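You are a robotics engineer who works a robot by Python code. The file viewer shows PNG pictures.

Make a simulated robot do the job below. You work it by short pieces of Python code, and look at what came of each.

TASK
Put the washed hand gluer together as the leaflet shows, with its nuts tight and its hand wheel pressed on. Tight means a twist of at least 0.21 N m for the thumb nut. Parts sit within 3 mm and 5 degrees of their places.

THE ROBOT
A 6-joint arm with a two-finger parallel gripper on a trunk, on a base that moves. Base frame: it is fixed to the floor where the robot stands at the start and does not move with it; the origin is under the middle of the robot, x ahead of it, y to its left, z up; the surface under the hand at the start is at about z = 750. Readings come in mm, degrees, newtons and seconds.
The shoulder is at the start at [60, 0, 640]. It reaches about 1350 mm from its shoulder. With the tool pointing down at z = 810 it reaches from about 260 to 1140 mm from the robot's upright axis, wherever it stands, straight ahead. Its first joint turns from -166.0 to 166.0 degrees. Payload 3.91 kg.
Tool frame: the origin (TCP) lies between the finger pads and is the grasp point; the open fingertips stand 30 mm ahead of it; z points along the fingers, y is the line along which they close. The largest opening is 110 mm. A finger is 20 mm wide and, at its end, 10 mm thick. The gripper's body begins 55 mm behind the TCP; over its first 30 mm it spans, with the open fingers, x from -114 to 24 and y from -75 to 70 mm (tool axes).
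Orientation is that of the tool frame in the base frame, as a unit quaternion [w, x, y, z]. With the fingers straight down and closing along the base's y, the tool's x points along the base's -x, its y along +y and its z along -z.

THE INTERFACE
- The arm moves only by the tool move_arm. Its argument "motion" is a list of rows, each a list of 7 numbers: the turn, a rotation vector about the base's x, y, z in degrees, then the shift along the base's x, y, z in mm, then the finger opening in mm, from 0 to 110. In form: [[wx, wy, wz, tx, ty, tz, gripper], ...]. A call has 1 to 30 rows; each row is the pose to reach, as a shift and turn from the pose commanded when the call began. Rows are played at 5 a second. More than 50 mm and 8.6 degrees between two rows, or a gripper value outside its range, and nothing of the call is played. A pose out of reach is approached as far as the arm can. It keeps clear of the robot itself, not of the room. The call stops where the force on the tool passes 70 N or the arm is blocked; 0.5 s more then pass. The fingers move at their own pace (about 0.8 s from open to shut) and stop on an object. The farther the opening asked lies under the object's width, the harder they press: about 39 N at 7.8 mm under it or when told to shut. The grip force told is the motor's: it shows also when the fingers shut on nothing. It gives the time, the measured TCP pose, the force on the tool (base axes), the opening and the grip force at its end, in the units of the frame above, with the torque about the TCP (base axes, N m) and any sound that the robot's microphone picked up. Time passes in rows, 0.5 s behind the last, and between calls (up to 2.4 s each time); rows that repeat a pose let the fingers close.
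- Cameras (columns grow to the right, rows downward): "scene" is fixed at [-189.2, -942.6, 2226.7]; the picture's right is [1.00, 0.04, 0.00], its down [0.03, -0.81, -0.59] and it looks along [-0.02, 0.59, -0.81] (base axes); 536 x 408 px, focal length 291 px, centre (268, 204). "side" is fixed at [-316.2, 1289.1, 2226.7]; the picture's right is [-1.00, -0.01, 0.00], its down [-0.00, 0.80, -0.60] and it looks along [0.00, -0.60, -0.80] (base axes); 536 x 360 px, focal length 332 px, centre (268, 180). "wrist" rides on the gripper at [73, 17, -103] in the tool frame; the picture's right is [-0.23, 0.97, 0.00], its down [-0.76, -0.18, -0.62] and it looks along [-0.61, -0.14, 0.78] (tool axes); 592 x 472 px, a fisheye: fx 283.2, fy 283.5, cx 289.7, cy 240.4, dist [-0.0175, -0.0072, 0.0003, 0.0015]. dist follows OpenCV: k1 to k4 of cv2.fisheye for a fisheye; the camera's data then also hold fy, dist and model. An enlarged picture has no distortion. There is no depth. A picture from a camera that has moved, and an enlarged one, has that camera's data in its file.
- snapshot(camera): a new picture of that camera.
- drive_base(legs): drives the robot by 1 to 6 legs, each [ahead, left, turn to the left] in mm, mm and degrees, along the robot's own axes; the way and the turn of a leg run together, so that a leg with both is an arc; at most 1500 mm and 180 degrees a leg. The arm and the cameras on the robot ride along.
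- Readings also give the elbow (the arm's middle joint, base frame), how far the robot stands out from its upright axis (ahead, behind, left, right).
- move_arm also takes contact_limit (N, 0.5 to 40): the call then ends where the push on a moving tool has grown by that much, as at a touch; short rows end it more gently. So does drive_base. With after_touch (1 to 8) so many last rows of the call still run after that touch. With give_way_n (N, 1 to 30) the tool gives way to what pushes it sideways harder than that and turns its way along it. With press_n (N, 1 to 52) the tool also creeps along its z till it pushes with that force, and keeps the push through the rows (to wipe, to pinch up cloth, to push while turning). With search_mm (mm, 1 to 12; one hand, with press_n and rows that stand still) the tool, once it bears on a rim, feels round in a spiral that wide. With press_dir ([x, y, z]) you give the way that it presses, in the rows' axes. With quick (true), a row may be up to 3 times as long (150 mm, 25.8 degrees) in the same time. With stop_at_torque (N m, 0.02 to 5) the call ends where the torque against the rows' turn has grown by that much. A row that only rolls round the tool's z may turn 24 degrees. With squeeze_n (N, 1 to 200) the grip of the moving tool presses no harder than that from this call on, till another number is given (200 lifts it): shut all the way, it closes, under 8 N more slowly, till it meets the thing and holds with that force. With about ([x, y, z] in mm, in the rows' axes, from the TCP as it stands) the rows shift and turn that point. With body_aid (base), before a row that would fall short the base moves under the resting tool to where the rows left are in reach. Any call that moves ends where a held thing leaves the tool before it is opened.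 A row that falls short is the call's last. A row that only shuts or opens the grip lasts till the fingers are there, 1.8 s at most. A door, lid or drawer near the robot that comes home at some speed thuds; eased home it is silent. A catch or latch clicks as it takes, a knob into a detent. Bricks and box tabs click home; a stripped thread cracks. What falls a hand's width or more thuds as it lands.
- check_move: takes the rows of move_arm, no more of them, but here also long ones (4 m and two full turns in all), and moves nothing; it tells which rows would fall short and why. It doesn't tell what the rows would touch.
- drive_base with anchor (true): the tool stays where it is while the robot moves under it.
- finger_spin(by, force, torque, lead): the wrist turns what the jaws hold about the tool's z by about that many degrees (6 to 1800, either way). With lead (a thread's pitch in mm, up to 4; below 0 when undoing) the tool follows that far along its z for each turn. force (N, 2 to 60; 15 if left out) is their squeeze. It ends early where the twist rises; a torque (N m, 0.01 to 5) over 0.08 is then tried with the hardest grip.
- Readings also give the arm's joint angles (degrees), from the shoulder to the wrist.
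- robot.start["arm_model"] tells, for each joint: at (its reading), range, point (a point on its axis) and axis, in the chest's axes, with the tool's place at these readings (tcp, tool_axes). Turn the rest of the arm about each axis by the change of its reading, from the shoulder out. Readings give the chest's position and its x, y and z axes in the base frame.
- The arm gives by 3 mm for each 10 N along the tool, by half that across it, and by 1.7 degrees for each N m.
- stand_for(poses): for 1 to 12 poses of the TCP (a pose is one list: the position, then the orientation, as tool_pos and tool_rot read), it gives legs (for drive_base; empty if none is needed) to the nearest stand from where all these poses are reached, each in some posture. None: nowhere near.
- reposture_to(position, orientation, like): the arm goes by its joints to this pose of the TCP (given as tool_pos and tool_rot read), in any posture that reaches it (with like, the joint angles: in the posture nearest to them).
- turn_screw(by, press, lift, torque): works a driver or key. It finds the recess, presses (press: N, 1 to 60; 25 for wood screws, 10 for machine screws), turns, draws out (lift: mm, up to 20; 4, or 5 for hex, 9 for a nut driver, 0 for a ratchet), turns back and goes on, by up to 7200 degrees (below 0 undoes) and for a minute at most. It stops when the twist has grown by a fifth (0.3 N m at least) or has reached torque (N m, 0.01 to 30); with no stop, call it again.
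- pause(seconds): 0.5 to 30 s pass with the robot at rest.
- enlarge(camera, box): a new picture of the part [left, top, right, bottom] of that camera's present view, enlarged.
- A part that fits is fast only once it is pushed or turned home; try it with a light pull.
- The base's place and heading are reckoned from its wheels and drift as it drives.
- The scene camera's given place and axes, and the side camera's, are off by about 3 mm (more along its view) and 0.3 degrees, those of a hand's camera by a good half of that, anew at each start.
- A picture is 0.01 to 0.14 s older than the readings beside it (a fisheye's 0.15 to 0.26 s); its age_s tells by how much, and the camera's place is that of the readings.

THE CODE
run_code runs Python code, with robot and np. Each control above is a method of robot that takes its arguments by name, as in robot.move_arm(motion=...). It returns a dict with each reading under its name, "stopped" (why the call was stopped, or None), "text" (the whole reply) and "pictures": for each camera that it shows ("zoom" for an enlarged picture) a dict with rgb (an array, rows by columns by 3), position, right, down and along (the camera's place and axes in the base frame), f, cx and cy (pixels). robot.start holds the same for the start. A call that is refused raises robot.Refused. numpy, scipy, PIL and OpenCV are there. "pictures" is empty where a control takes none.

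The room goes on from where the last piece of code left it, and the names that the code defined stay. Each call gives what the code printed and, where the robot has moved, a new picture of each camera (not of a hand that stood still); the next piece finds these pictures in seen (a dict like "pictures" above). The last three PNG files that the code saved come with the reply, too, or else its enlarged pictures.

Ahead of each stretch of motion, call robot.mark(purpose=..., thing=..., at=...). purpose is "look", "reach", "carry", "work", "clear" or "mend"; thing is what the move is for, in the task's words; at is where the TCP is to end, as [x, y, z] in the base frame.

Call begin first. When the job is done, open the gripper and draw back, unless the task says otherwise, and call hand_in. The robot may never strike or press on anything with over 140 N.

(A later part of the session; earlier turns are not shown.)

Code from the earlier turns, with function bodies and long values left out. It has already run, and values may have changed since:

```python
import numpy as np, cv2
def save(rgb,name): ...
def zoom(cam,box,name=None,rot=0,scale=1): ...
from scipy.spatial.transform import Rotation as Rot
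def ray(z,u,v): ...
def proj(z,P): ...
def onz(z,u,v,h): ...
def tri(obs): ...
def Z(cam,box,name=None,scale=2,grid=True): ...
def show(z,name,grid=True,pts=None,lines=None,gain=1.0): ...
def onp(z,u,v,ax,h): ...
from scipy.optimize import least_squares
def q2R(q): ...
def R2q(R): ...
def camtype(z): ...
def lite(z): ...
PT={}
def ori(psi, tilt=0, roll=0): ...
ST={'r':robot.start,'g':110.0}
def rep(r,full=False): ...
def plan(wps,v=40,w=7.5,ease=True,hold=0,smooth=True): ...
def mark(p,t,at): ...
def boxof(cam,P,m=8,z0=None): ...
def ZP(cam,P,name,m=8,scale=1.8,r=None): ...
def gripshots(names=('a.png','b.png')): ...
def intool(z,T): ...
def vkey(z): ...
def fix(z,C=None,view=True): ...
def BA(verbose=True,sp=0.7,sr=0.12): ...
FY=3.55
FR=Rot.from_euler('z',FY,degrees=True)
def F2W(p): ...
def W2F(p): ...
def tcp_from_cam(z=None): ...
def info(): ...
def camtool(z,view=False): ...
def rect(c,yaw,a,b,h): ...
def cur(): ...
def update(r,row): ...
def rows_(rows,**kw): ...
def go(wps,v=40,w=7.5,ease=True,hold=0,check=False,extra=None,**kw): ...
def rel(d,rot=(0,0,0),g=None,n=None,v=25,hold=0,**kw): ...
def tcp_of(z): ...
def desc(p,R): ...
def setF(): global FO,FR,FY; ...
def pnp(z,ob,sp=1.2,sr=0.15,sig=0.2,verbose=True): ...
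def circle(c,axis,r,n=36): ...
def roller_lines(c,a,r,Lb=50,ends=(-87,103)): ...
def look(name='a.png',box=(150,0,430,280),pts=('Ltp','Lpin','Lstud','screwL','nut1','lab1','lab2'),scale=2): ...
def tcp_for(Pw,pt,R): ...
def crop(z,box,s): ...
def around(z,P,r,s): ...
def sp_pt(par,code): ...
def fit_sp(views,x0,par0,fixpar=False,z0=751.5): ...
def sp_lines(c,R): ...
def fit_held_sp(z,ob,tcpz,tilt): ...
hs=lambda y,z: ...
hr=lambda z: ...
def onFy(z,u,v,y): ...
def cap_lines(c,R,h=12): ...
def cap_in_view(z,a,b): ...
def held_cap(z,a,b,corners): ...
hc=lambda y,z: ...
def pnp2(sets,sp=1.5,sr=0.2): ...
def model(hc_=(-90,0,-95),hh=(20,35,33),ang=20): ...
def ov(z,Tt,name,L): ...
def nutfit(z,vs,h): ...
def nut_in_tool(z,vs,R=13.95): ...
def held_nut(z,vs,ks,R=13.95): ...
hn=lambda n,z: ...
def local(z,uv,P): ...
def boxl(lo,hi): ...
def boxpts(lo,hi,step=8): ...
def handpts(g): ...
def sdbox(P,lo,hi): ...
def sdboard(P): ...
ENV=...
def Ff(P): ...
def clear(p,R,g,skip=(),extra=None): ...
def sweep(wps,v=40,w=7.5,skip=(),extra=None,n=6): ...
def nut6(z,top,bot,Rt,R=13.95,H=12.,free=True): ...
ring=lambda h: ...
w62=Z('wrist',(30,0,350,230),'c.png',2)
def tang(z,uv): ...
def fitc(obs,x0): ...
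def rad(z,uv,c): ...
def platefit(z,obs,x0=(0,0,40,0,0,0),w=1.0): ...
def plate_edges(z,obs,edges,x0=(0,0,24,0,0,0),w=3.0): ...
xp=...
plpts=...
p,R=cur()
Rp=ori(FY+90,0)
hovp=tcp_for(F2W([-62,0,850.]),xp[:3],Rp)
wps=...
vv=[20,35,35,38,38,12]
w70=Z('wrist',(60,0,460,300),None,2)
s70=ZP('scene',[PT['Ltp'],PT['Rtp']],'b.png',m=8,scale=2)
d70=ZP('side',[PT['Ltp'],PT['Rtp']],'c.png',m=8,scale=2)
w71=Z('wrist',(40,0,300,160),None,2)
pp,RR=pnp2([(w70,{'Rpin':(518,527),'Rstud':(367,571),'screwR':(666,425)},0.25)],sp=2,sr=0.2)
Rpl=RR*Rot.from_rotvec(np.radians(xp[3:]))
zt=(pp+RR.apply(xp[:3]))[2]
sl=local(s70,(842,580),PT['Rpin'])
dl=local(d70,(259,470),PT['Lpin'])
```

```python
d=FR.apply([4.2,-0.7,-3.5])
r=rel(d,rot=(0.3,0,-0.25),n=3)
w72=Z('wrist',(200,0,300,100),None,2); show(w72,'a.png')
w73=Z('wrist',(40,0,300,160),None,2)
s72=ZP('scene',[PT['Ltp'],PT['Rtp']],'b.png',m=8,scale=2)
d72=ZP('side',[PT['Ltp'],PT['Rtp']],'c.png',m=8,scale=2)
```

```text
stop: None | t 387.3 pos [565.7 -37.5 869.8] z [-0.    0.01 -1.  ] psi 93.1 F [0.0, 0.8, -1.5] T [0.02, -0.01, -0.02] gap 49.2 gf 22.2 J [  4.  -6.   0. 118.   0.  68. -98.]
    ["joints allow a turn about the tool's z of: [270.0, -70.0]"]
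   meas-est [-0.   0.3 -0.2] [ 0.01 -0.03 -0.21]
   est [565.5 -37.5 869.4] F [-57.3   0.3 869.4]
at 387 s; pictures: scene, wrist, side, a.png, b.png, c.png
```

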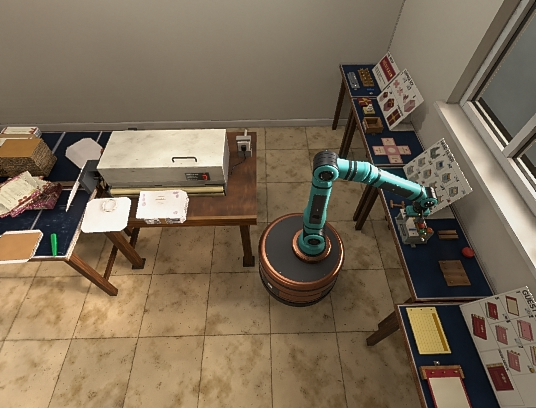

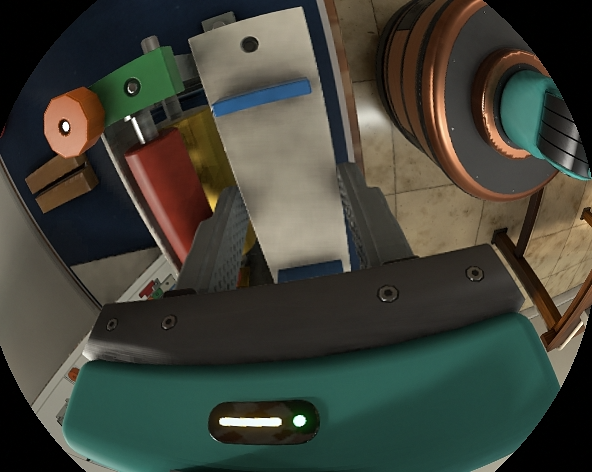

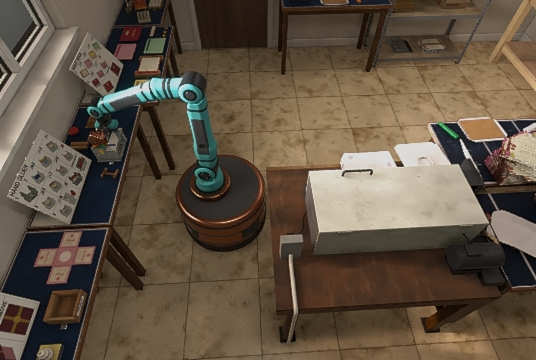

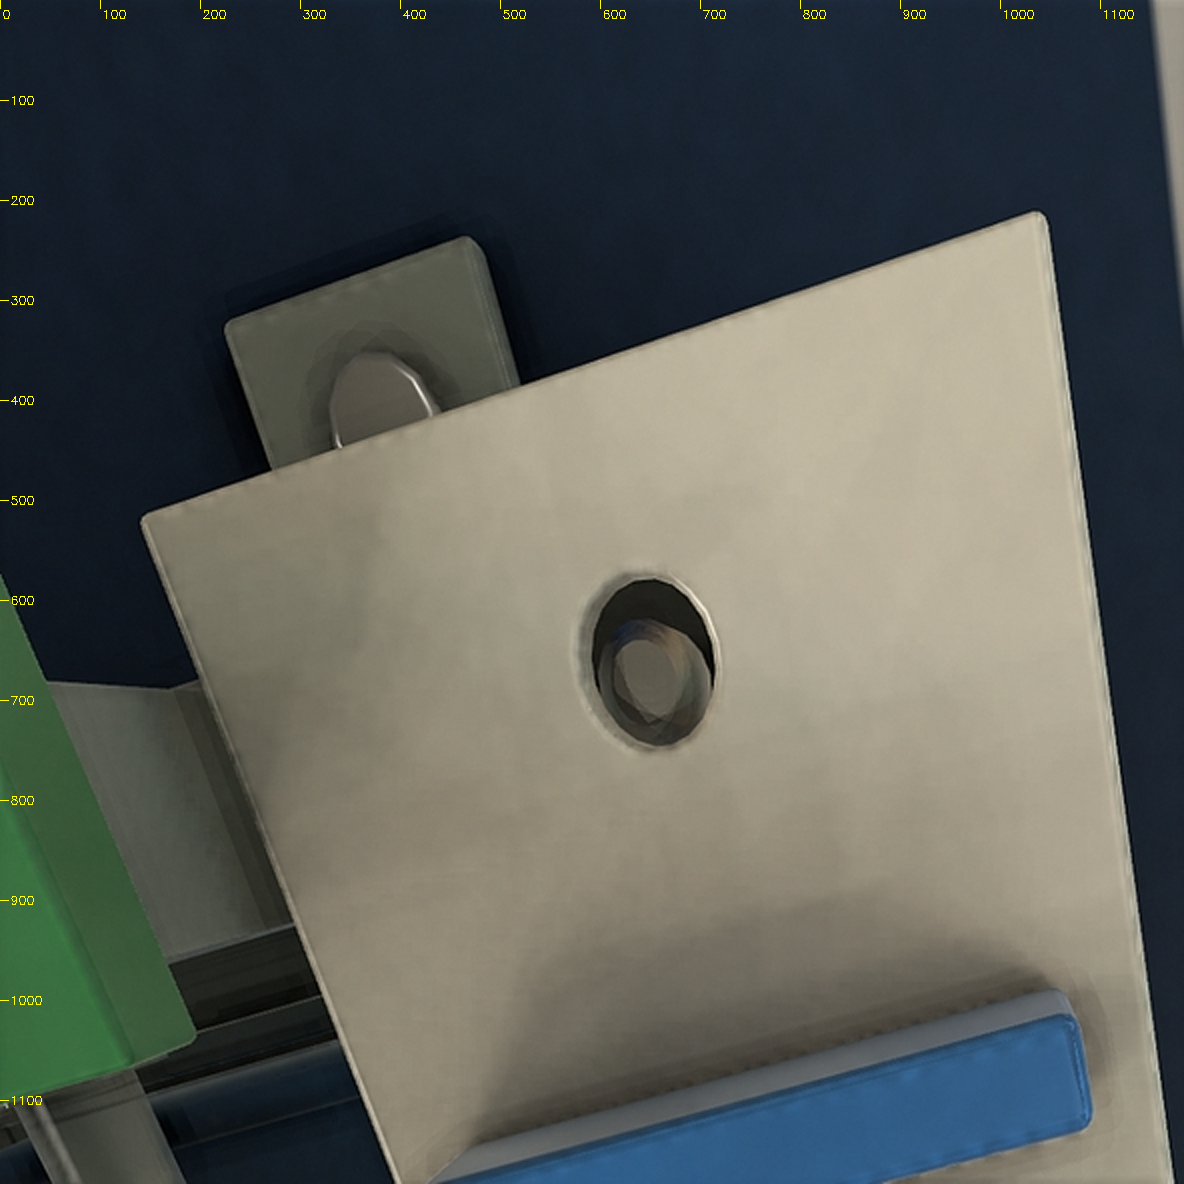

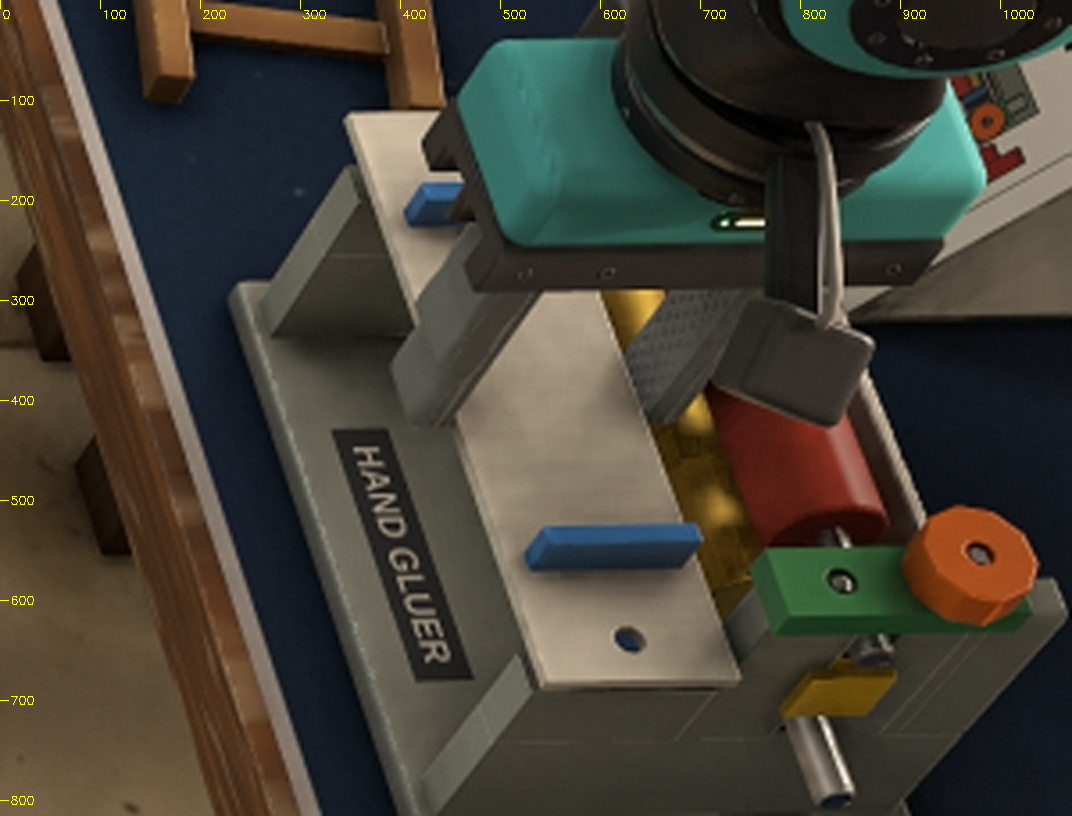

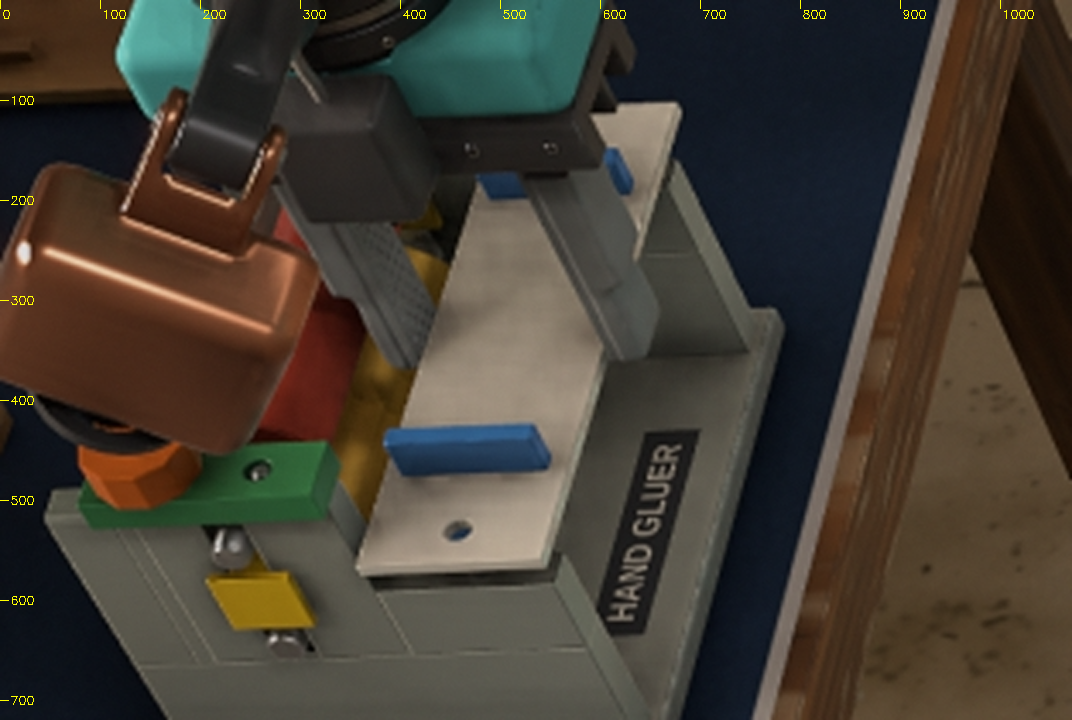

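```python
p,R=cur(); C=camtool(w72)
hh=onz(C,648,661,23.3); pn=onz(C,650,676,23.3+7); print('hole',hh,'pin',pn,'move F',FR.inv().apply(R.apply(pn-hh)).round(2))
zt=845.8
sl=local(s72,(842,580),PT['Rpin']); dl=local(d72,(259,470),PT['Lpin'])
print('scene R hole',W2F(onz(sl,629,639,zt)).round(1),'corners',[W2F(onz(sl,*uv,zt)).round(1) for uv in ((546,681),(741,679),(347,113))])
print('side L hole',W2F(onz(dl,458,531,zt)).round(1),'corners',[W2F(onz(dl,*uv,zt)).round(1) for uv in ((357,566),(546,563),(677,103))])
```

```text
hole [77.22  0.34 23.3 ] pin [76.94 -0.62 30.3 ] move F [ 0.96  0.31 -7.  ]
scene R hole [-57.8 -76.7 845.8] corners [array([-82.6, -88.3, 845.8]), array([-33.1, -88.9, 845.8]), array([-82.2,  87.1, 845.8])]
side L hole [-57.3  76.2 845.8] corners [array([-32.9,  87.5, 845.8]), array([-83.7,  89.4, 845.8]), array([-82.8, -87.6, 845.8])]
at 387 s; pictures: none, as the robot has not moved
```

```python
d=FR.apply([0.7,0.3,0])
rows=[[0,0,0,d[0],d[1],-1.0,38]]+[[0,0,0,d[0],d[1],-1.0-1.6*i,38] for i in range(1,11)]
r=rows_(rows,contact_limit=4)
w74=Z('wrist',(200,0,300,100),None,2); show(w74,'a.png')
s74=ZP('scene',[PT['Ltp'],PT['Rtp']],'b.png',m=8,scale=2)
d74=ZP('side',[PT['Ltp'],PT['Rtp']],'c.png',m=8,scale=2)
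```

```text
stop: stopped in row 8: the force on the tool changed by as much as was asked; the commanded pose now lies on the row's line, as far along as the tool got | t 389.4 pos [565.7 -38.  860.3] z [-0.    0.01 -1.  ] psi 93.2 F [-0.3, 0.1, -1.3] T [0.01, 0.03, 0.09] gap 49.2 gf 22.2 J [  4.  -6.   0. 119.   0.  67. -98.]
    ["joints allow a turn about the tool's z of: [270.0, -70.0]", "stopped in row 8: the force on the tool changed by as much as was asked; the commanded pose now lies on the row's line, as far along as the tool got"]
   est [565.7 -37.5 860.4] F [-57.1   0.3 860.4]
at 389 s; pictures: scene, wrist, side, a.png, b.png, c.png
```

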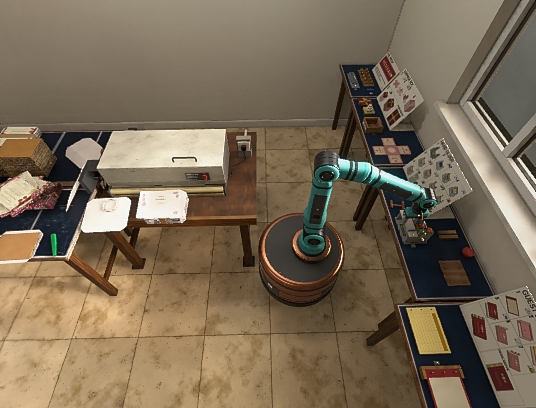

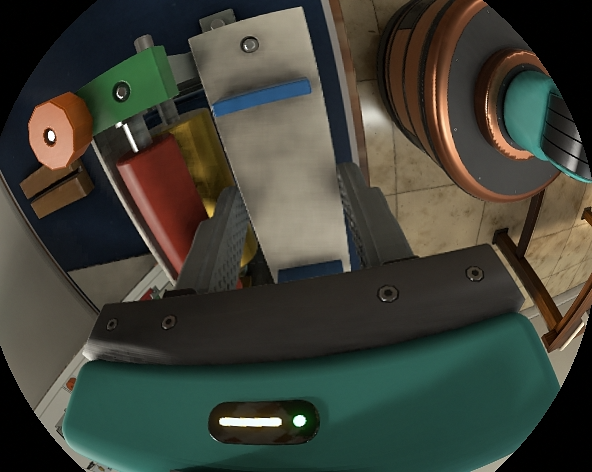

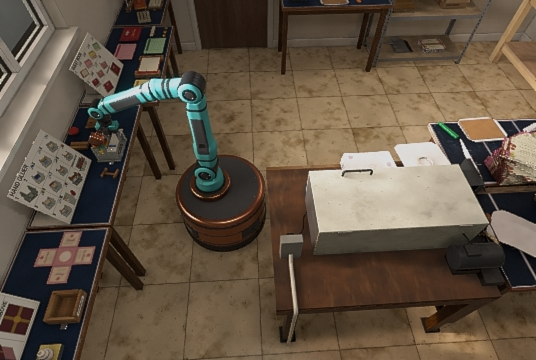

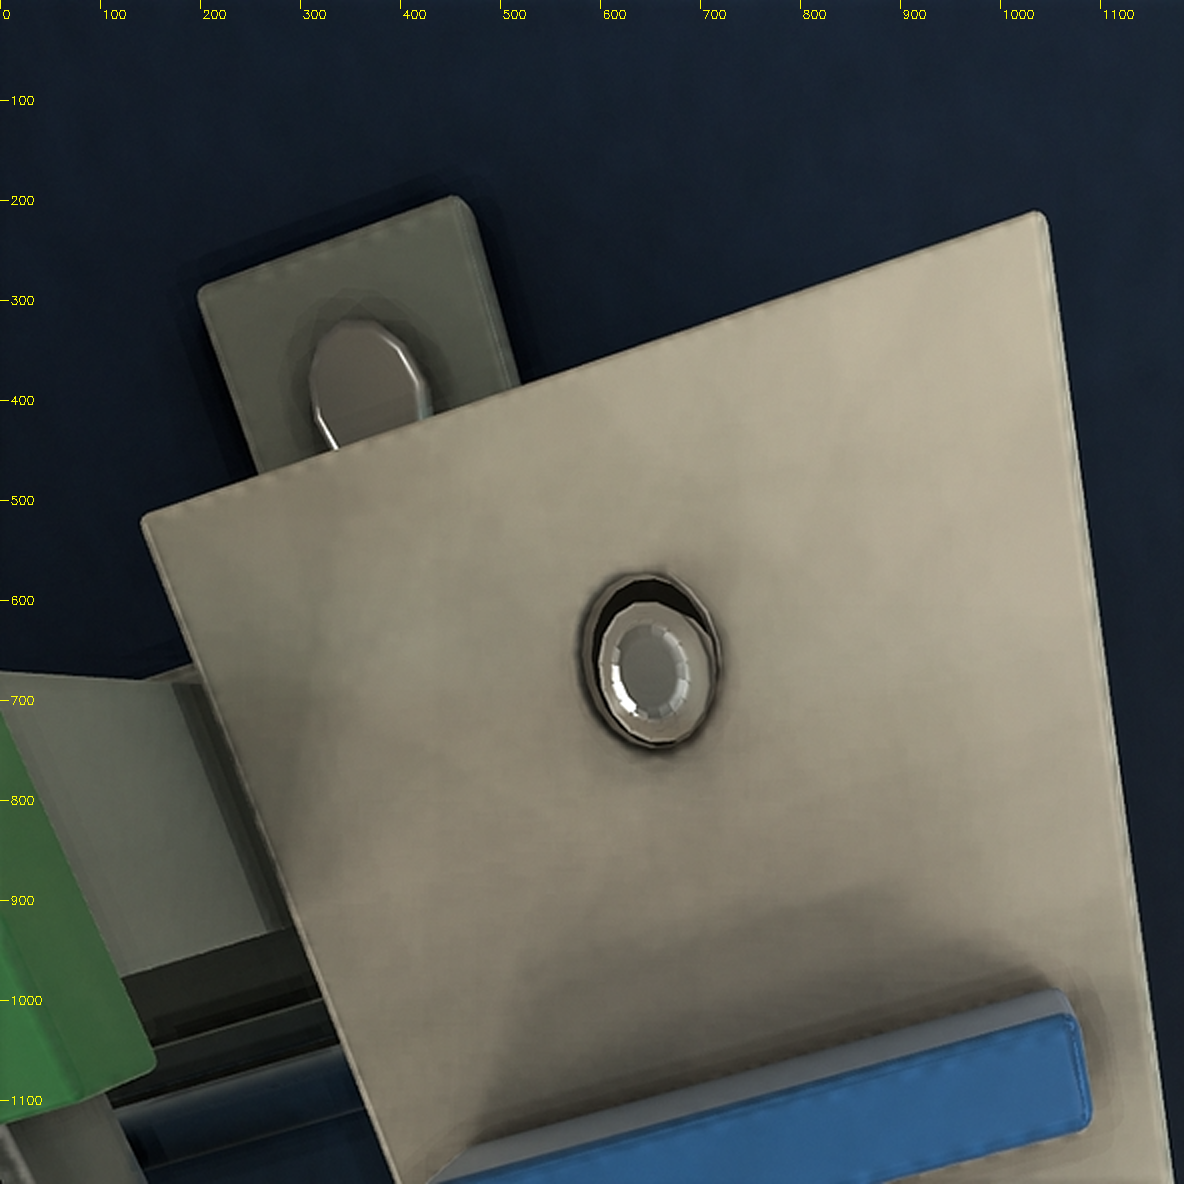

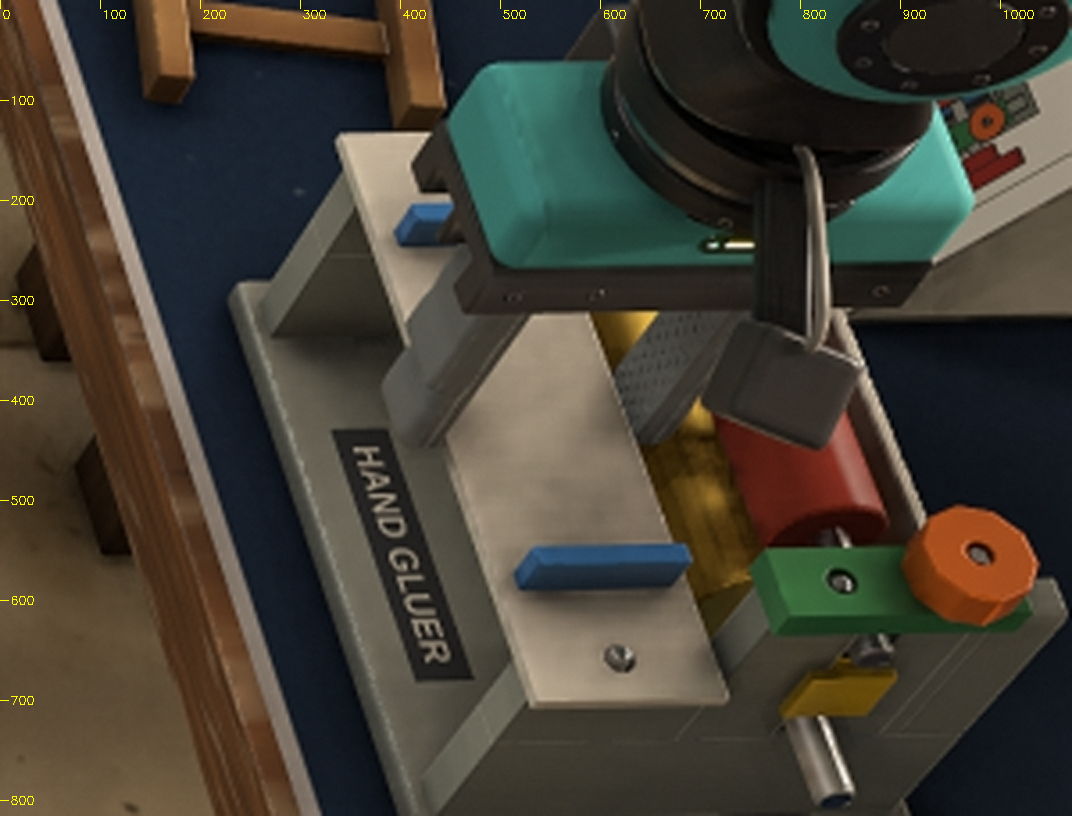

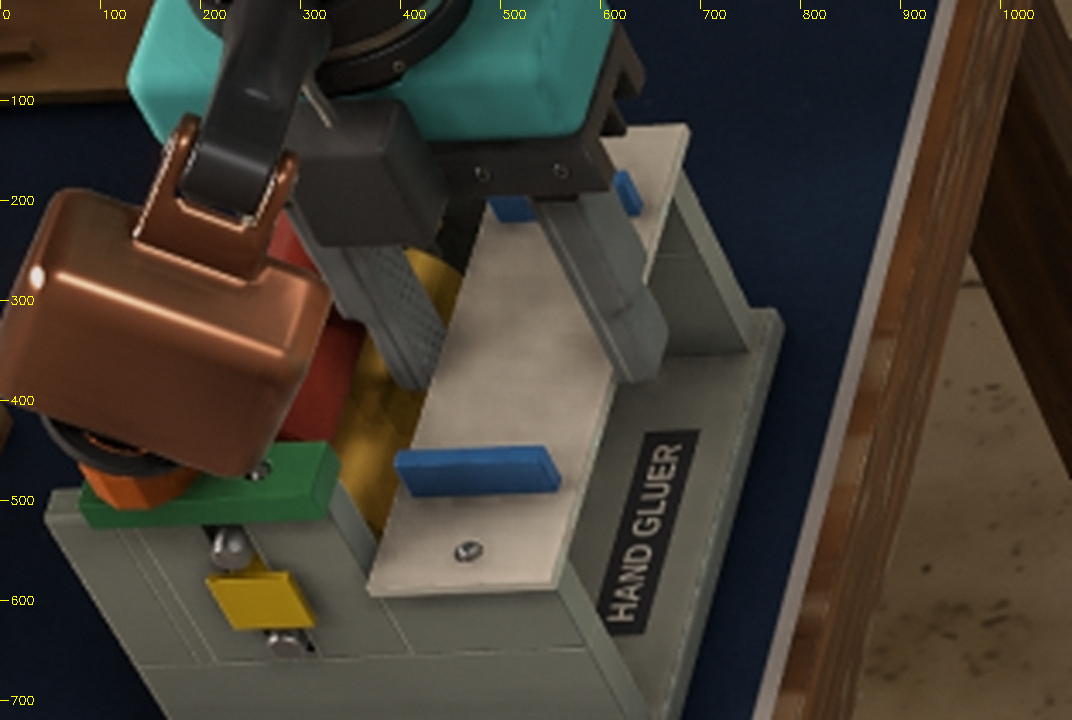

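```python
rows=[[0,0,0.2,0,0.2,-1.3*i,38] for i in range(1,7)]
r=rows_(rows,contact_limit=6)
w75=Z('wrist',(200,0,300,100),None,2); show(w75,'a.png')
s75=ZP('scene',[PT['Ltp'],PT['Rtp']],'b.png',m=8,scale=2)
d75=ZP('side',[PT['Ltp'],PT['Rtp']],'c.png',m=8,scale=2)
```

```text
stop: stopped in row 6: the force on the tool changed by as much as was asked; the commanded pose now lies on the row's line, as far along as the tool got | t 391.3 pos [566.5 -36.9 856.9] z [ 0.  0. -1.] psi 93.1 F [-1.4, -0.4, 0.9] T [-0.03, -0.08, 0.02] gap 49.2 gf 22.0 J [  4.  -6.   0. 119.   0.  67. -98.]
    ["joints allow a turn about the tool's z of: [270.0, -70.0]", "stopped in row 6: the force on the tool changed by as much as was asked; the commanded pose now lies on the row's line, as far along as the tool got"]
   est [566.2 -37.5 857.4] F [-56.5   0.3 857.4]
at 391 s; pictures: scene, wrist, side, a.png, b.png, c.png
```

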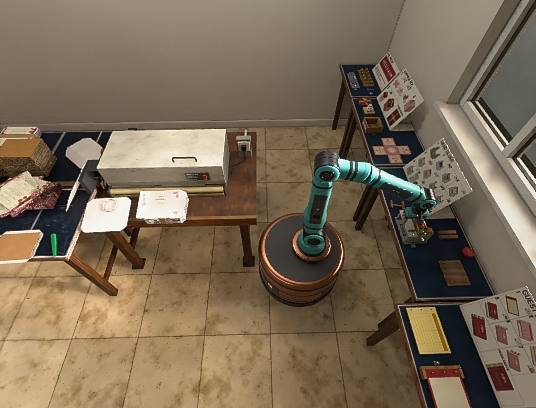

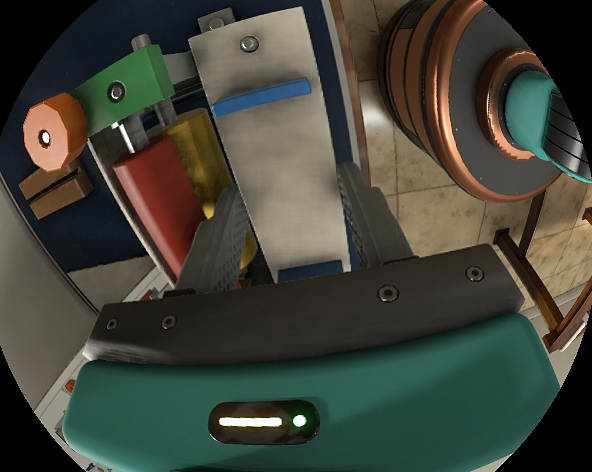

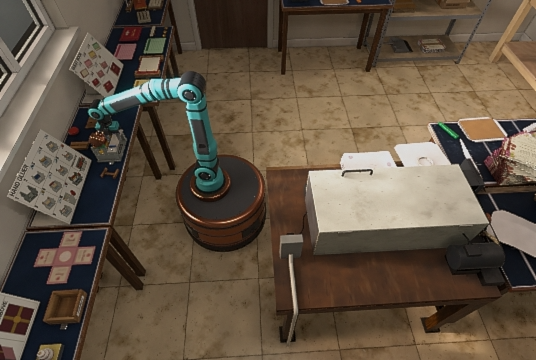

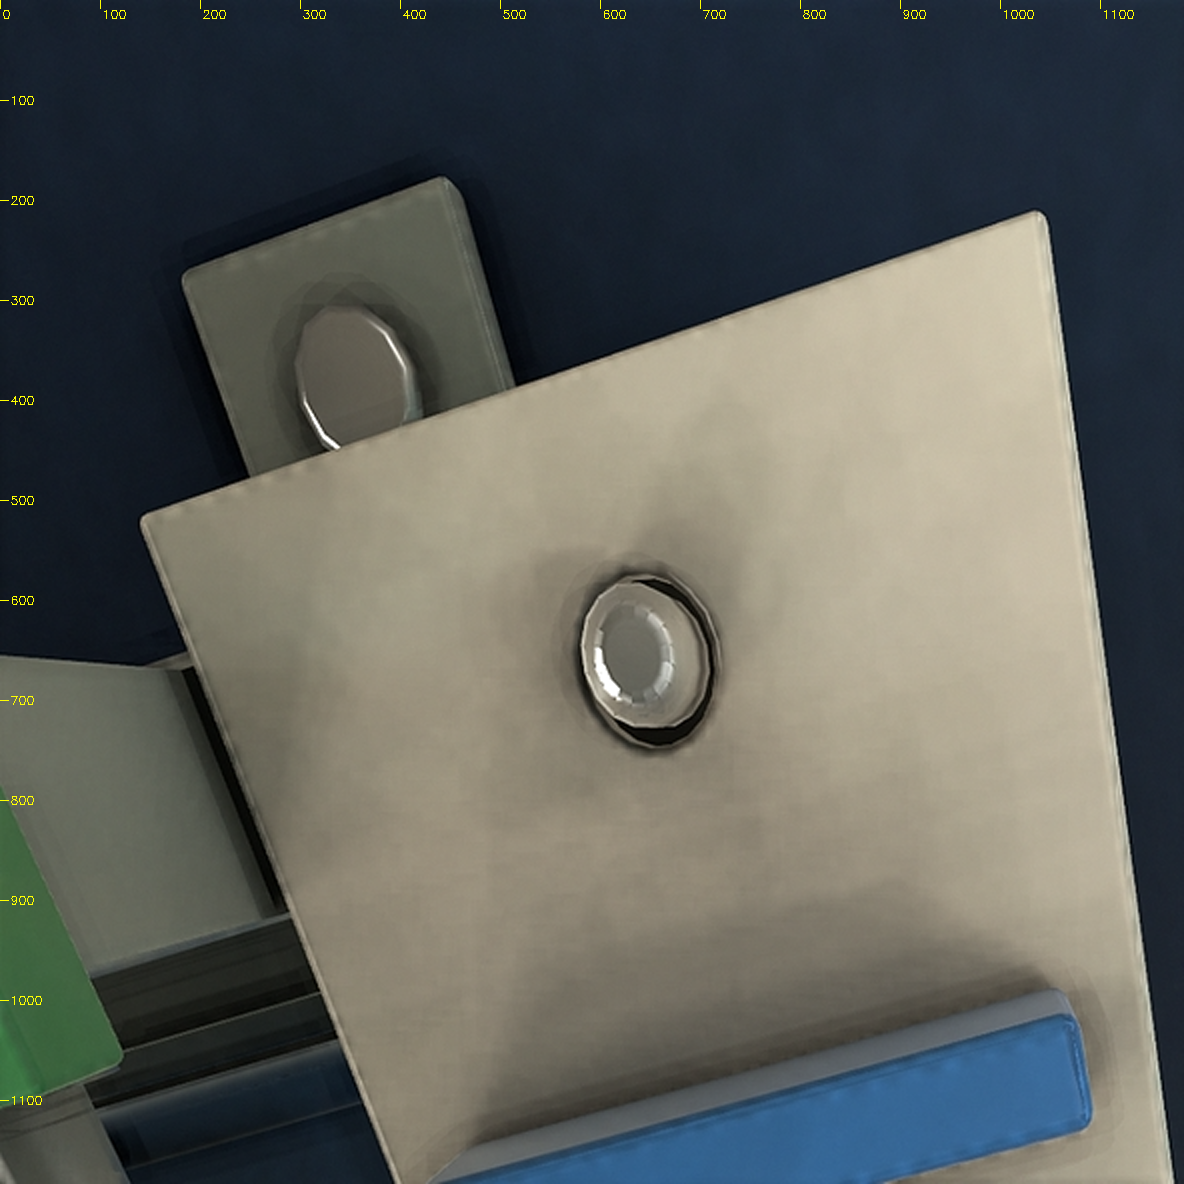

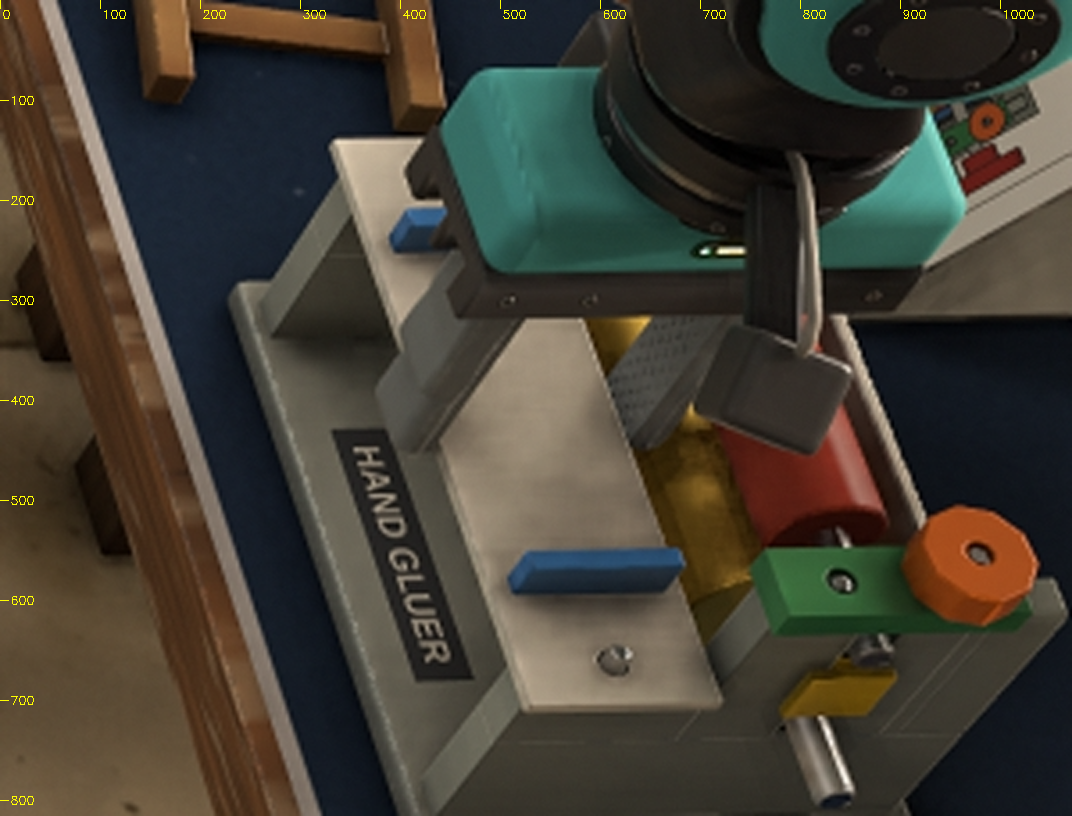

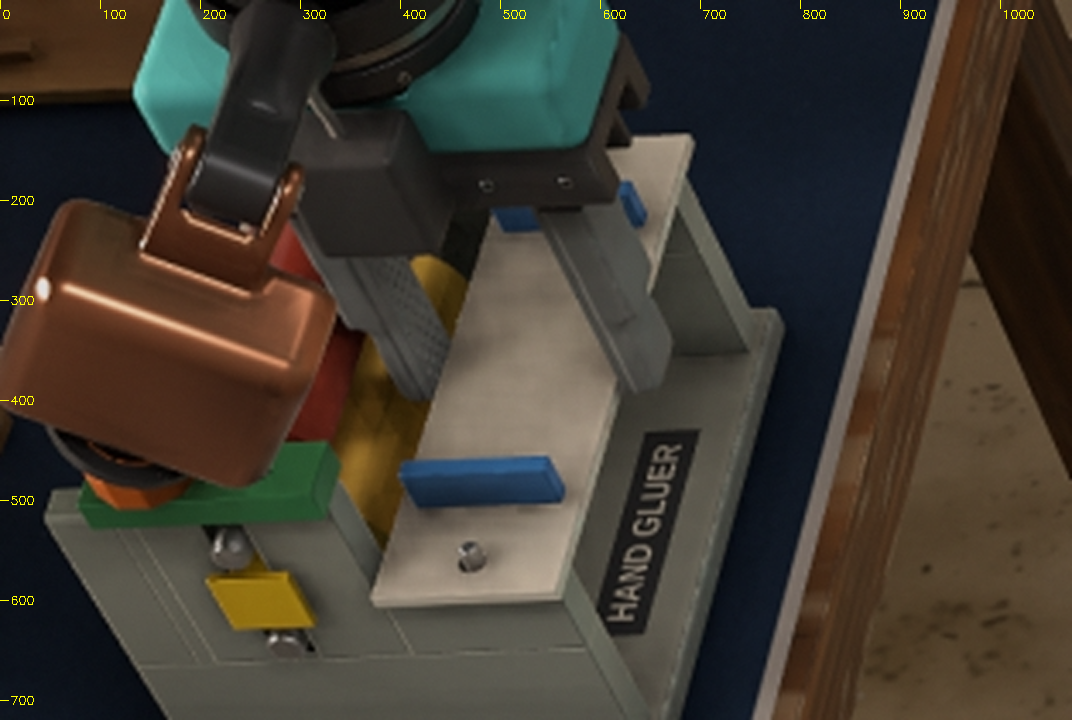

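```python
src=np.array([(373,368),(918,592),(327,527),(887,748),(295,641),(865,857)],float)
dst=np.array([(-57,-76),(-57,76),(-14.6,-76),(-14.6,76),(14.6,-76),(14.6,76)],float)
Hm,_=cv2.findHomography(src,dst); T=lambda uv:cv2.perspectiveTransform(np.array([[uv]],float),Hm)[0,0].round(1)
print([T(s) for s in src])
for n,uv in dict(d1=(175,411),d2=(226,429),d3=(160,650),d4=(106,630),h1=(261,508),h2=(230,609),h0=(211,490),h3=(180,592),cap=(307,452),capi=(385,481),ax=(251,541),ax2=(240,580),tb=(302,443)).items(): print(n,T(uv))
wc=np.array([875,-175,775.])
s76=ZP('scene',[wc],'a.png',m=11,scale=2); d76=ZP('side',[wc],'b.png',m=11,scale=2)
show(around(w62,wc,70,7),'c.png')
```

```text
[array([-57. , -75.9]), array([-57.1,  76. ]), array([-14.6, -76.1]), array([-14.4,  76. ]), array([ 14.6, -76. ]), array([14.5, 76. ])]
d1 [ -27.6 -118.2]
d2 [ -28.2 -105.6]
d3 [  28.1 -105.4]
d4 [  28.1 -118.4]
h1 [-13.  -92.4]
h2 [ 12.9 -92.7]
h0 [ -12.6 -104.8]
h3 [  13.4 -104.8]
cap [-30.4 -85.6]
capi [-30.9 -65.6]
ax [ -4.4 -92.4]
ax2 [  5.5 -92.3]
tb [-32.  -87.4]
at 391 s; pictures: a.png, b.png, c.png
```

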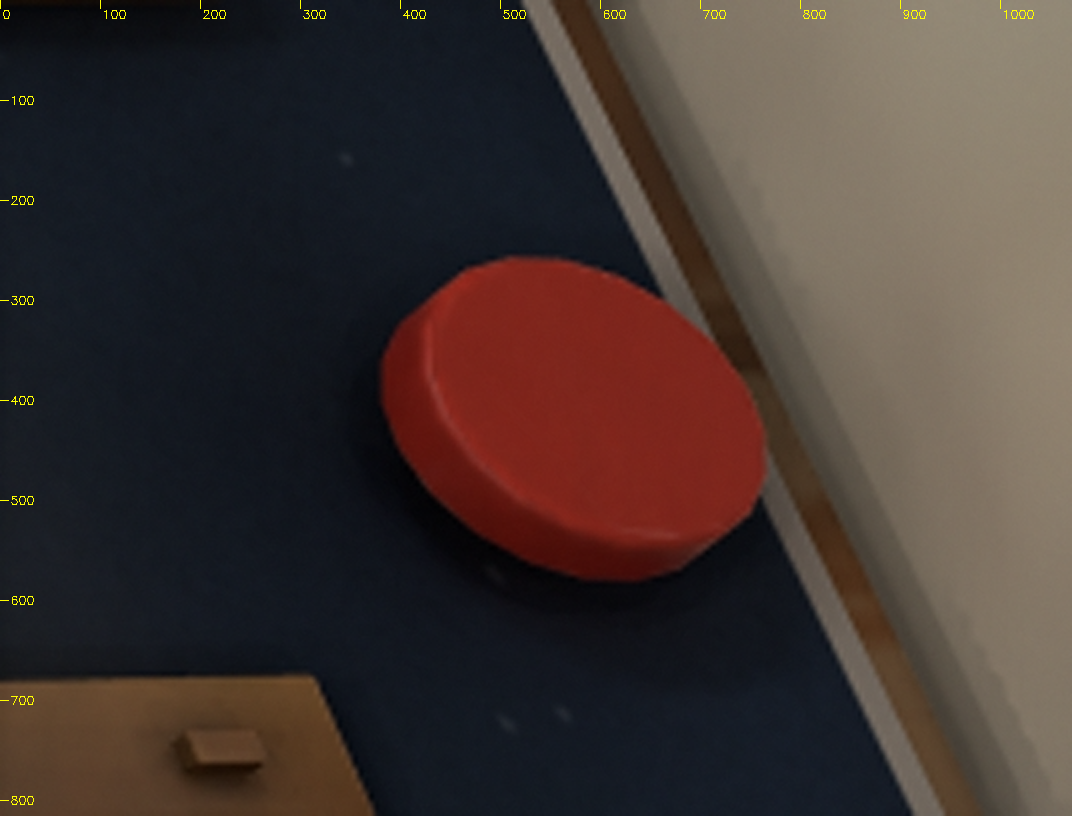

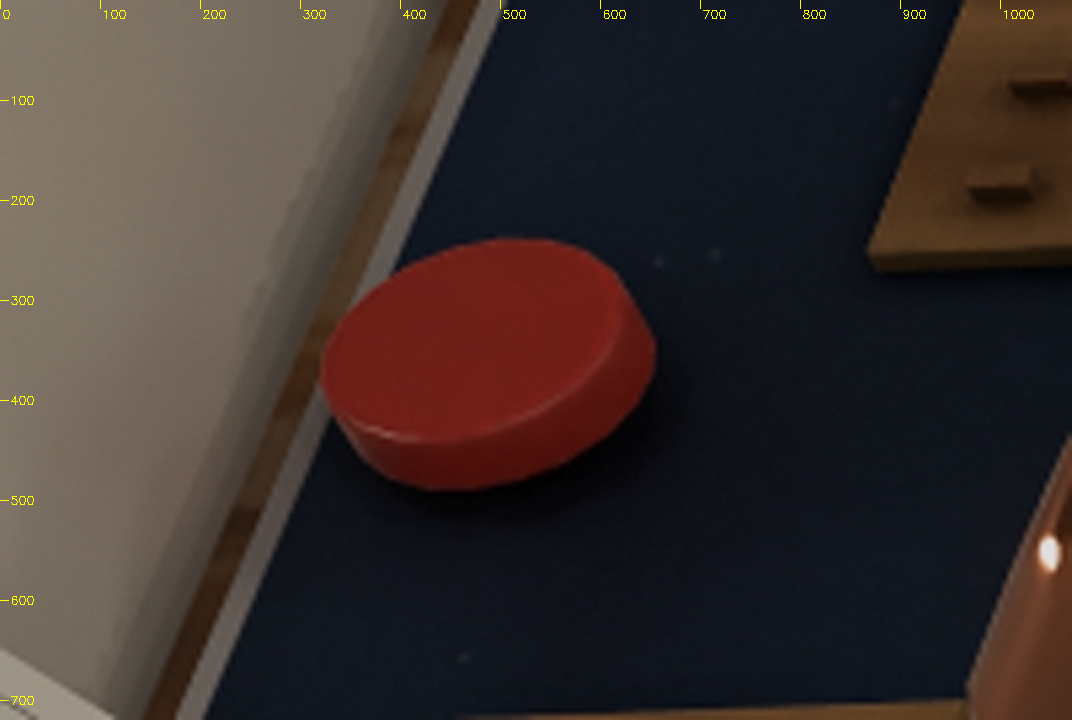

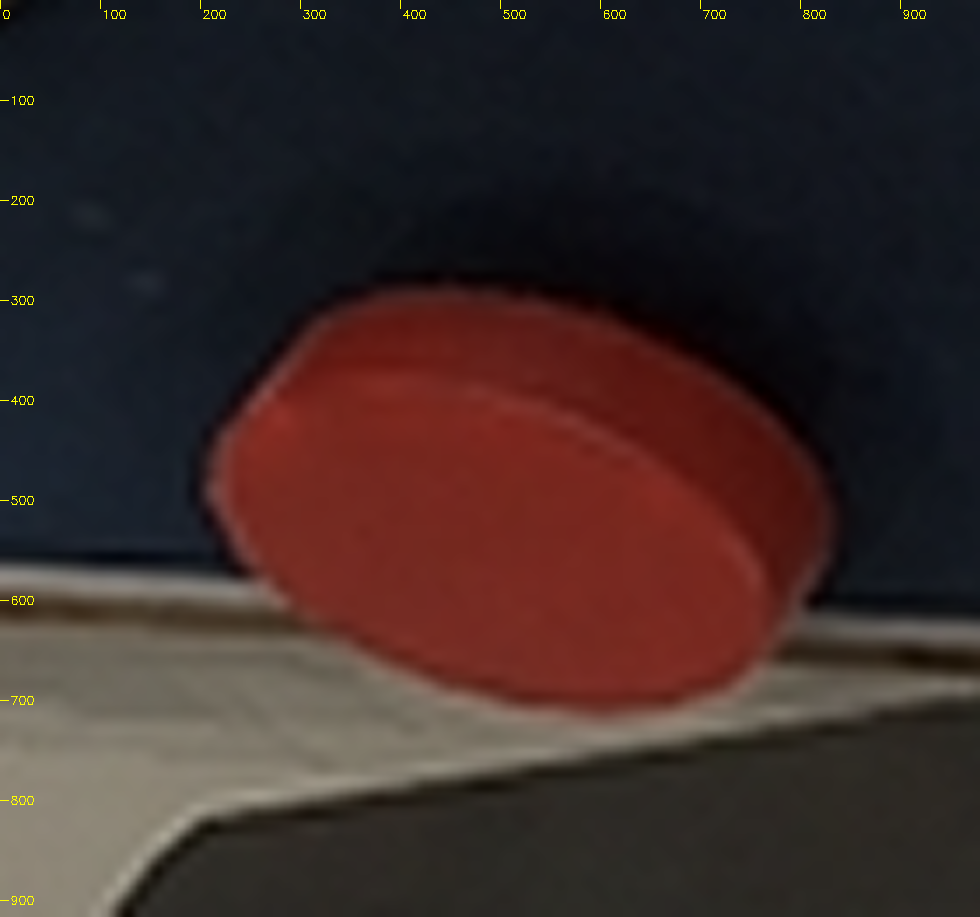

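```python
def redmask(z,thr=1.9):
    a=z['rgb'].astype(float); a=cv2.GaussianBlur(a,(0,0),1.0)
    m=((a[...,0]>thr*a[...,1]+5)&(a[...,0]>thr*a[...,2]+5)&(a[...,0]>35)&(a[...,1]<1.6*a[...,2]+6)).astype(np.uint8)
    return cv2.morphologyEx(m,cv2.MORPH_OPEN,np.ones((3,3),np.uint8))
def outline(z,P,thr=1.9,n=60):
    m=redmask(z,thr); cs,_=cv2.findContours(m,cv2.RETR_EXTERNAL,cv2.CHAIN_APPROX_NONE); u,v=proj(z,P)
    c=max(cs,key=lambda c:cv2.pointPolygonTest(c,(float(u),float(v)),True))[:,0,:].astype(float); return c[::max(1,len(c)//n)]
def hull_res(z,pts3,O):
    q=proj(z,pts3).astype(np.float64); hidx=cv2.convexHull(q.astype(np.float32),returnPoints=False)[:,0]; Hh=q[hidx]; E=np.roll(Hh,-1,0)-Hh
    N=np.stack([E[:,1],-E[:,0]],1); N/=np.linalg.norm(N,axis=1)[:,None]+1e-12; cc=Hh.mean(0); N*=np.sign(((Hh-cc)*N).sum(1))[:,None]
    return ((O[:,None,:]-Hh[None])*N[None]).sum(2).max(1)
views=[fix(s76),fix(d76),fix(around(w62,wc,70,7))]
OL=[outline(v_,wc) for v_ in views]
def disc(x): return np.concatenate([circle([x[0],x[1],x[2]],(0,0,1),x[3],48),circle([x[0],x[1],x[2]-x[4]],(0,0,1),x[3],48)])
def f(x): return np.concatenate([hull_res(v_,disc(x),O)*np.linalg.norm(x[:3]-v_['position'])/v_['f'] for v_,O in zip(views,OL)])
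r_=least_squares(f,[875,-175,776,28,13],loss='soft_l1',f_scale=0.5); print(r_.x.round(1),np.abs(r_.fun).mean(),W2F(r_.x[:3]))
for i in range(3):
    g=lambda y:hull_res(views[i],disc([y[0],y[1],776,28,13]),OL[i]); print(least_squares(g,[875,-175]).x.round(1))
WH=r_.x[:3].copy()
show(views[0],'a.png',lines=[circle(WH,(0,0,1),r_.x[3]),circle(WH-[0,0,r_.x[4]],(0,0,1),r_.x[3])])
```

```text
[ 883.5 -175.7  777.3   27.5   12.8] 0.5499414321860856 [ 251.51 -157.18  777.34]
[ 884.9 -174.7]
[ 884.7 -177.6]
[ 884.4 -176. ]
at 391 s; pictures: a.png
```

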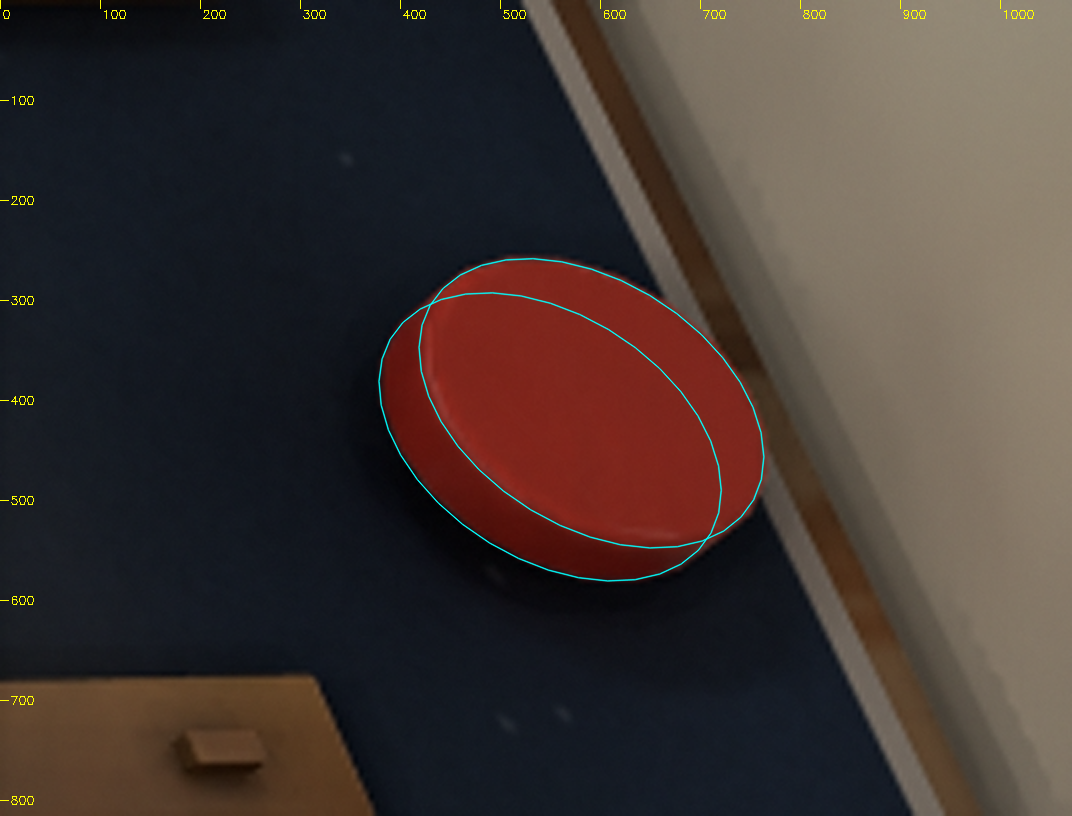

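```python
WH=np.array([884.5,-176.0,776.0]); ENV.pop('wheel'); ENV.pop('bars'); ENV.pop('pinL'); ENV.pop('pinR')
ENV['feed']=((-82,-88,830),(-32,88,834)); ENV['guideL']=((-77,51,830),(-37,56,846)); ENV['guideR']=((-77,-56,830),(-37,-51,846))
ENV['rollstand']=((75,-345,750),(200,-205,766)); ENV['tab']=((-42,-114,750),(-18,-88,760))
Rw=ori(FY,45); wt=np.array([-0.5,0,19.])
pw=tcp_for(WH-[0,0,6.5],wt,Rw); print(pw,[(round(float(d),1),k,e) for d,k,e in clear(pw,Rw,72)[:6]])
Rm=ori(FY-90,-45); pm=tcp_for(F2W([0,-112,811.]),wt,Rm); print(pm,[(round(float(d),1),k,e) for d,k,e in clear(pm,Rm,66)[:6]])
p,R=cur()
hw=pw+FR.apply([-8,0,30])
wps=[(p+FR.apply([-1.5,0,12]),None,56),(p+FR.apply([-1.5,0,58]),ori(90,0),57),(F2W([40,-85,940]),ori(45,8),68),(F2W([160,-140,895]),ori(15,32),72),(hw,Rw,72)]
vv=[12,28,42,42,35]
ST['g']=56
sweep(wps,v=vv,n=10); go(wps,v=vv,check=True); ST['g']=38
```

```text
[ 870.74 -176.85  782.58] [(3.8, 'finger', 'table'), (29.1, 'finger', 'rollstand'), (30.7, 'camera', 'table'), (34.6, 'housing', 'wall'), (36.7, 'forearm', 'nutR'), (38.5, 'body', 'rollstand')]
[ 630.44 -159.18  824.79] [(12.8, 'finger', 'wallR'), (14.8, 'finger', 'stepR'), (19.9, 'finger', 'feed'), (27.3, 'finger', 'rollers'), (28.0, 'finger', 'axle'), (32.7, 'housing', 'table')]
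18 rows; [((-0.2, 0), ('finger', 'rollers')), ((2.6, 0), ('finger', 'feed')), ((11.5, 5), ('finger', 'nutR')), ((22.5, 10), ('finger', 'wallR')), ((33.8, 0), ('housing', 'nutL')), ((33.8, 17), ('finger', 'table')), ((39.2, 15), ('camera', 'nutR')), ((41.2, 0), ('finger', 'guideL')), ((41.7, 16), ('camera', 'wallR')), ((41.9, 0), ('finger', 'guideR'))]
18 every row is in reach
at 391 s; pictures: scene, wrist, side
```

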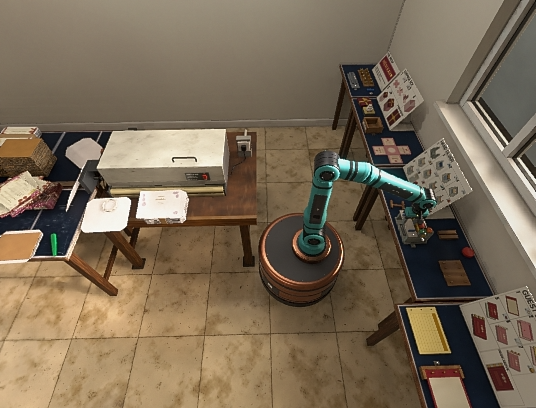

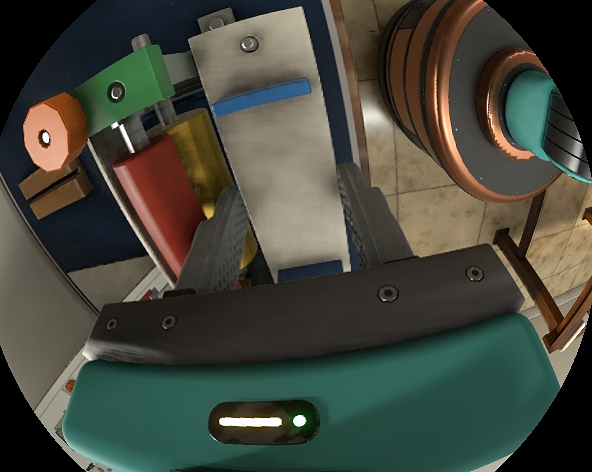

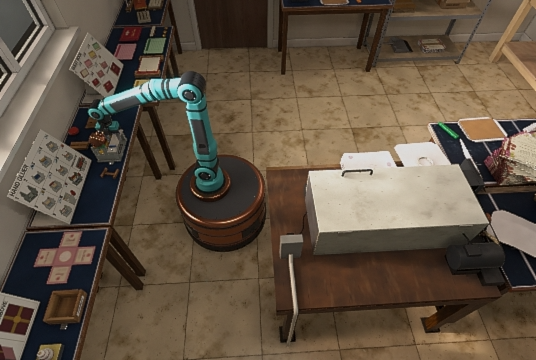

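```python
p,R=cur()
mark('clear','feed table',p+[0,0,60])
d=FR.apply([-1.0,0,0])
rows=[[0,0,0,0,0,0,54.5],[0,0,0,d[0],d[1],3,54.5],[0,0,0,d[0],d[1],14,54.5],[0,0,0,d[0],d[1],36,55],[0,0,-2,d[0],d[1],60,58]]
r=rows_(rows)
w77=Z('wrist',(40,0,400,300),'a.png',2)
s77=ZP('scene',[PT['Ltp'],PT['Rtp']],'b.png',m=8,scale=2)
d77=ZP('side',[PT['Ltp'],PT['Rtp']],'c.png',m=8,scale=2)
```

```text
stop: None | t 393.3 pos [565.6 -39.4 918.3] z [-0.    0.01 -1.  ] psi 91.6 F [0.2, -0.6, 0.4] T [0.02, 0.0, -0.02] gap 58.5 gf 0.1 J [  4.  -8.   0. 114.   0.  74. -96.]
    ["joints allow a turn about the tool's z of: [260.0, -70.0]"]
   meas-est [ 0.7 -1.2  0.7] [0.13 0.1  0.45]
   est [565.6 -38.2 917.8] F [-57.2  -0.3 917.8]
at 393 s; pictures: scene, wrist, side, a.png, b.png, c.png
```

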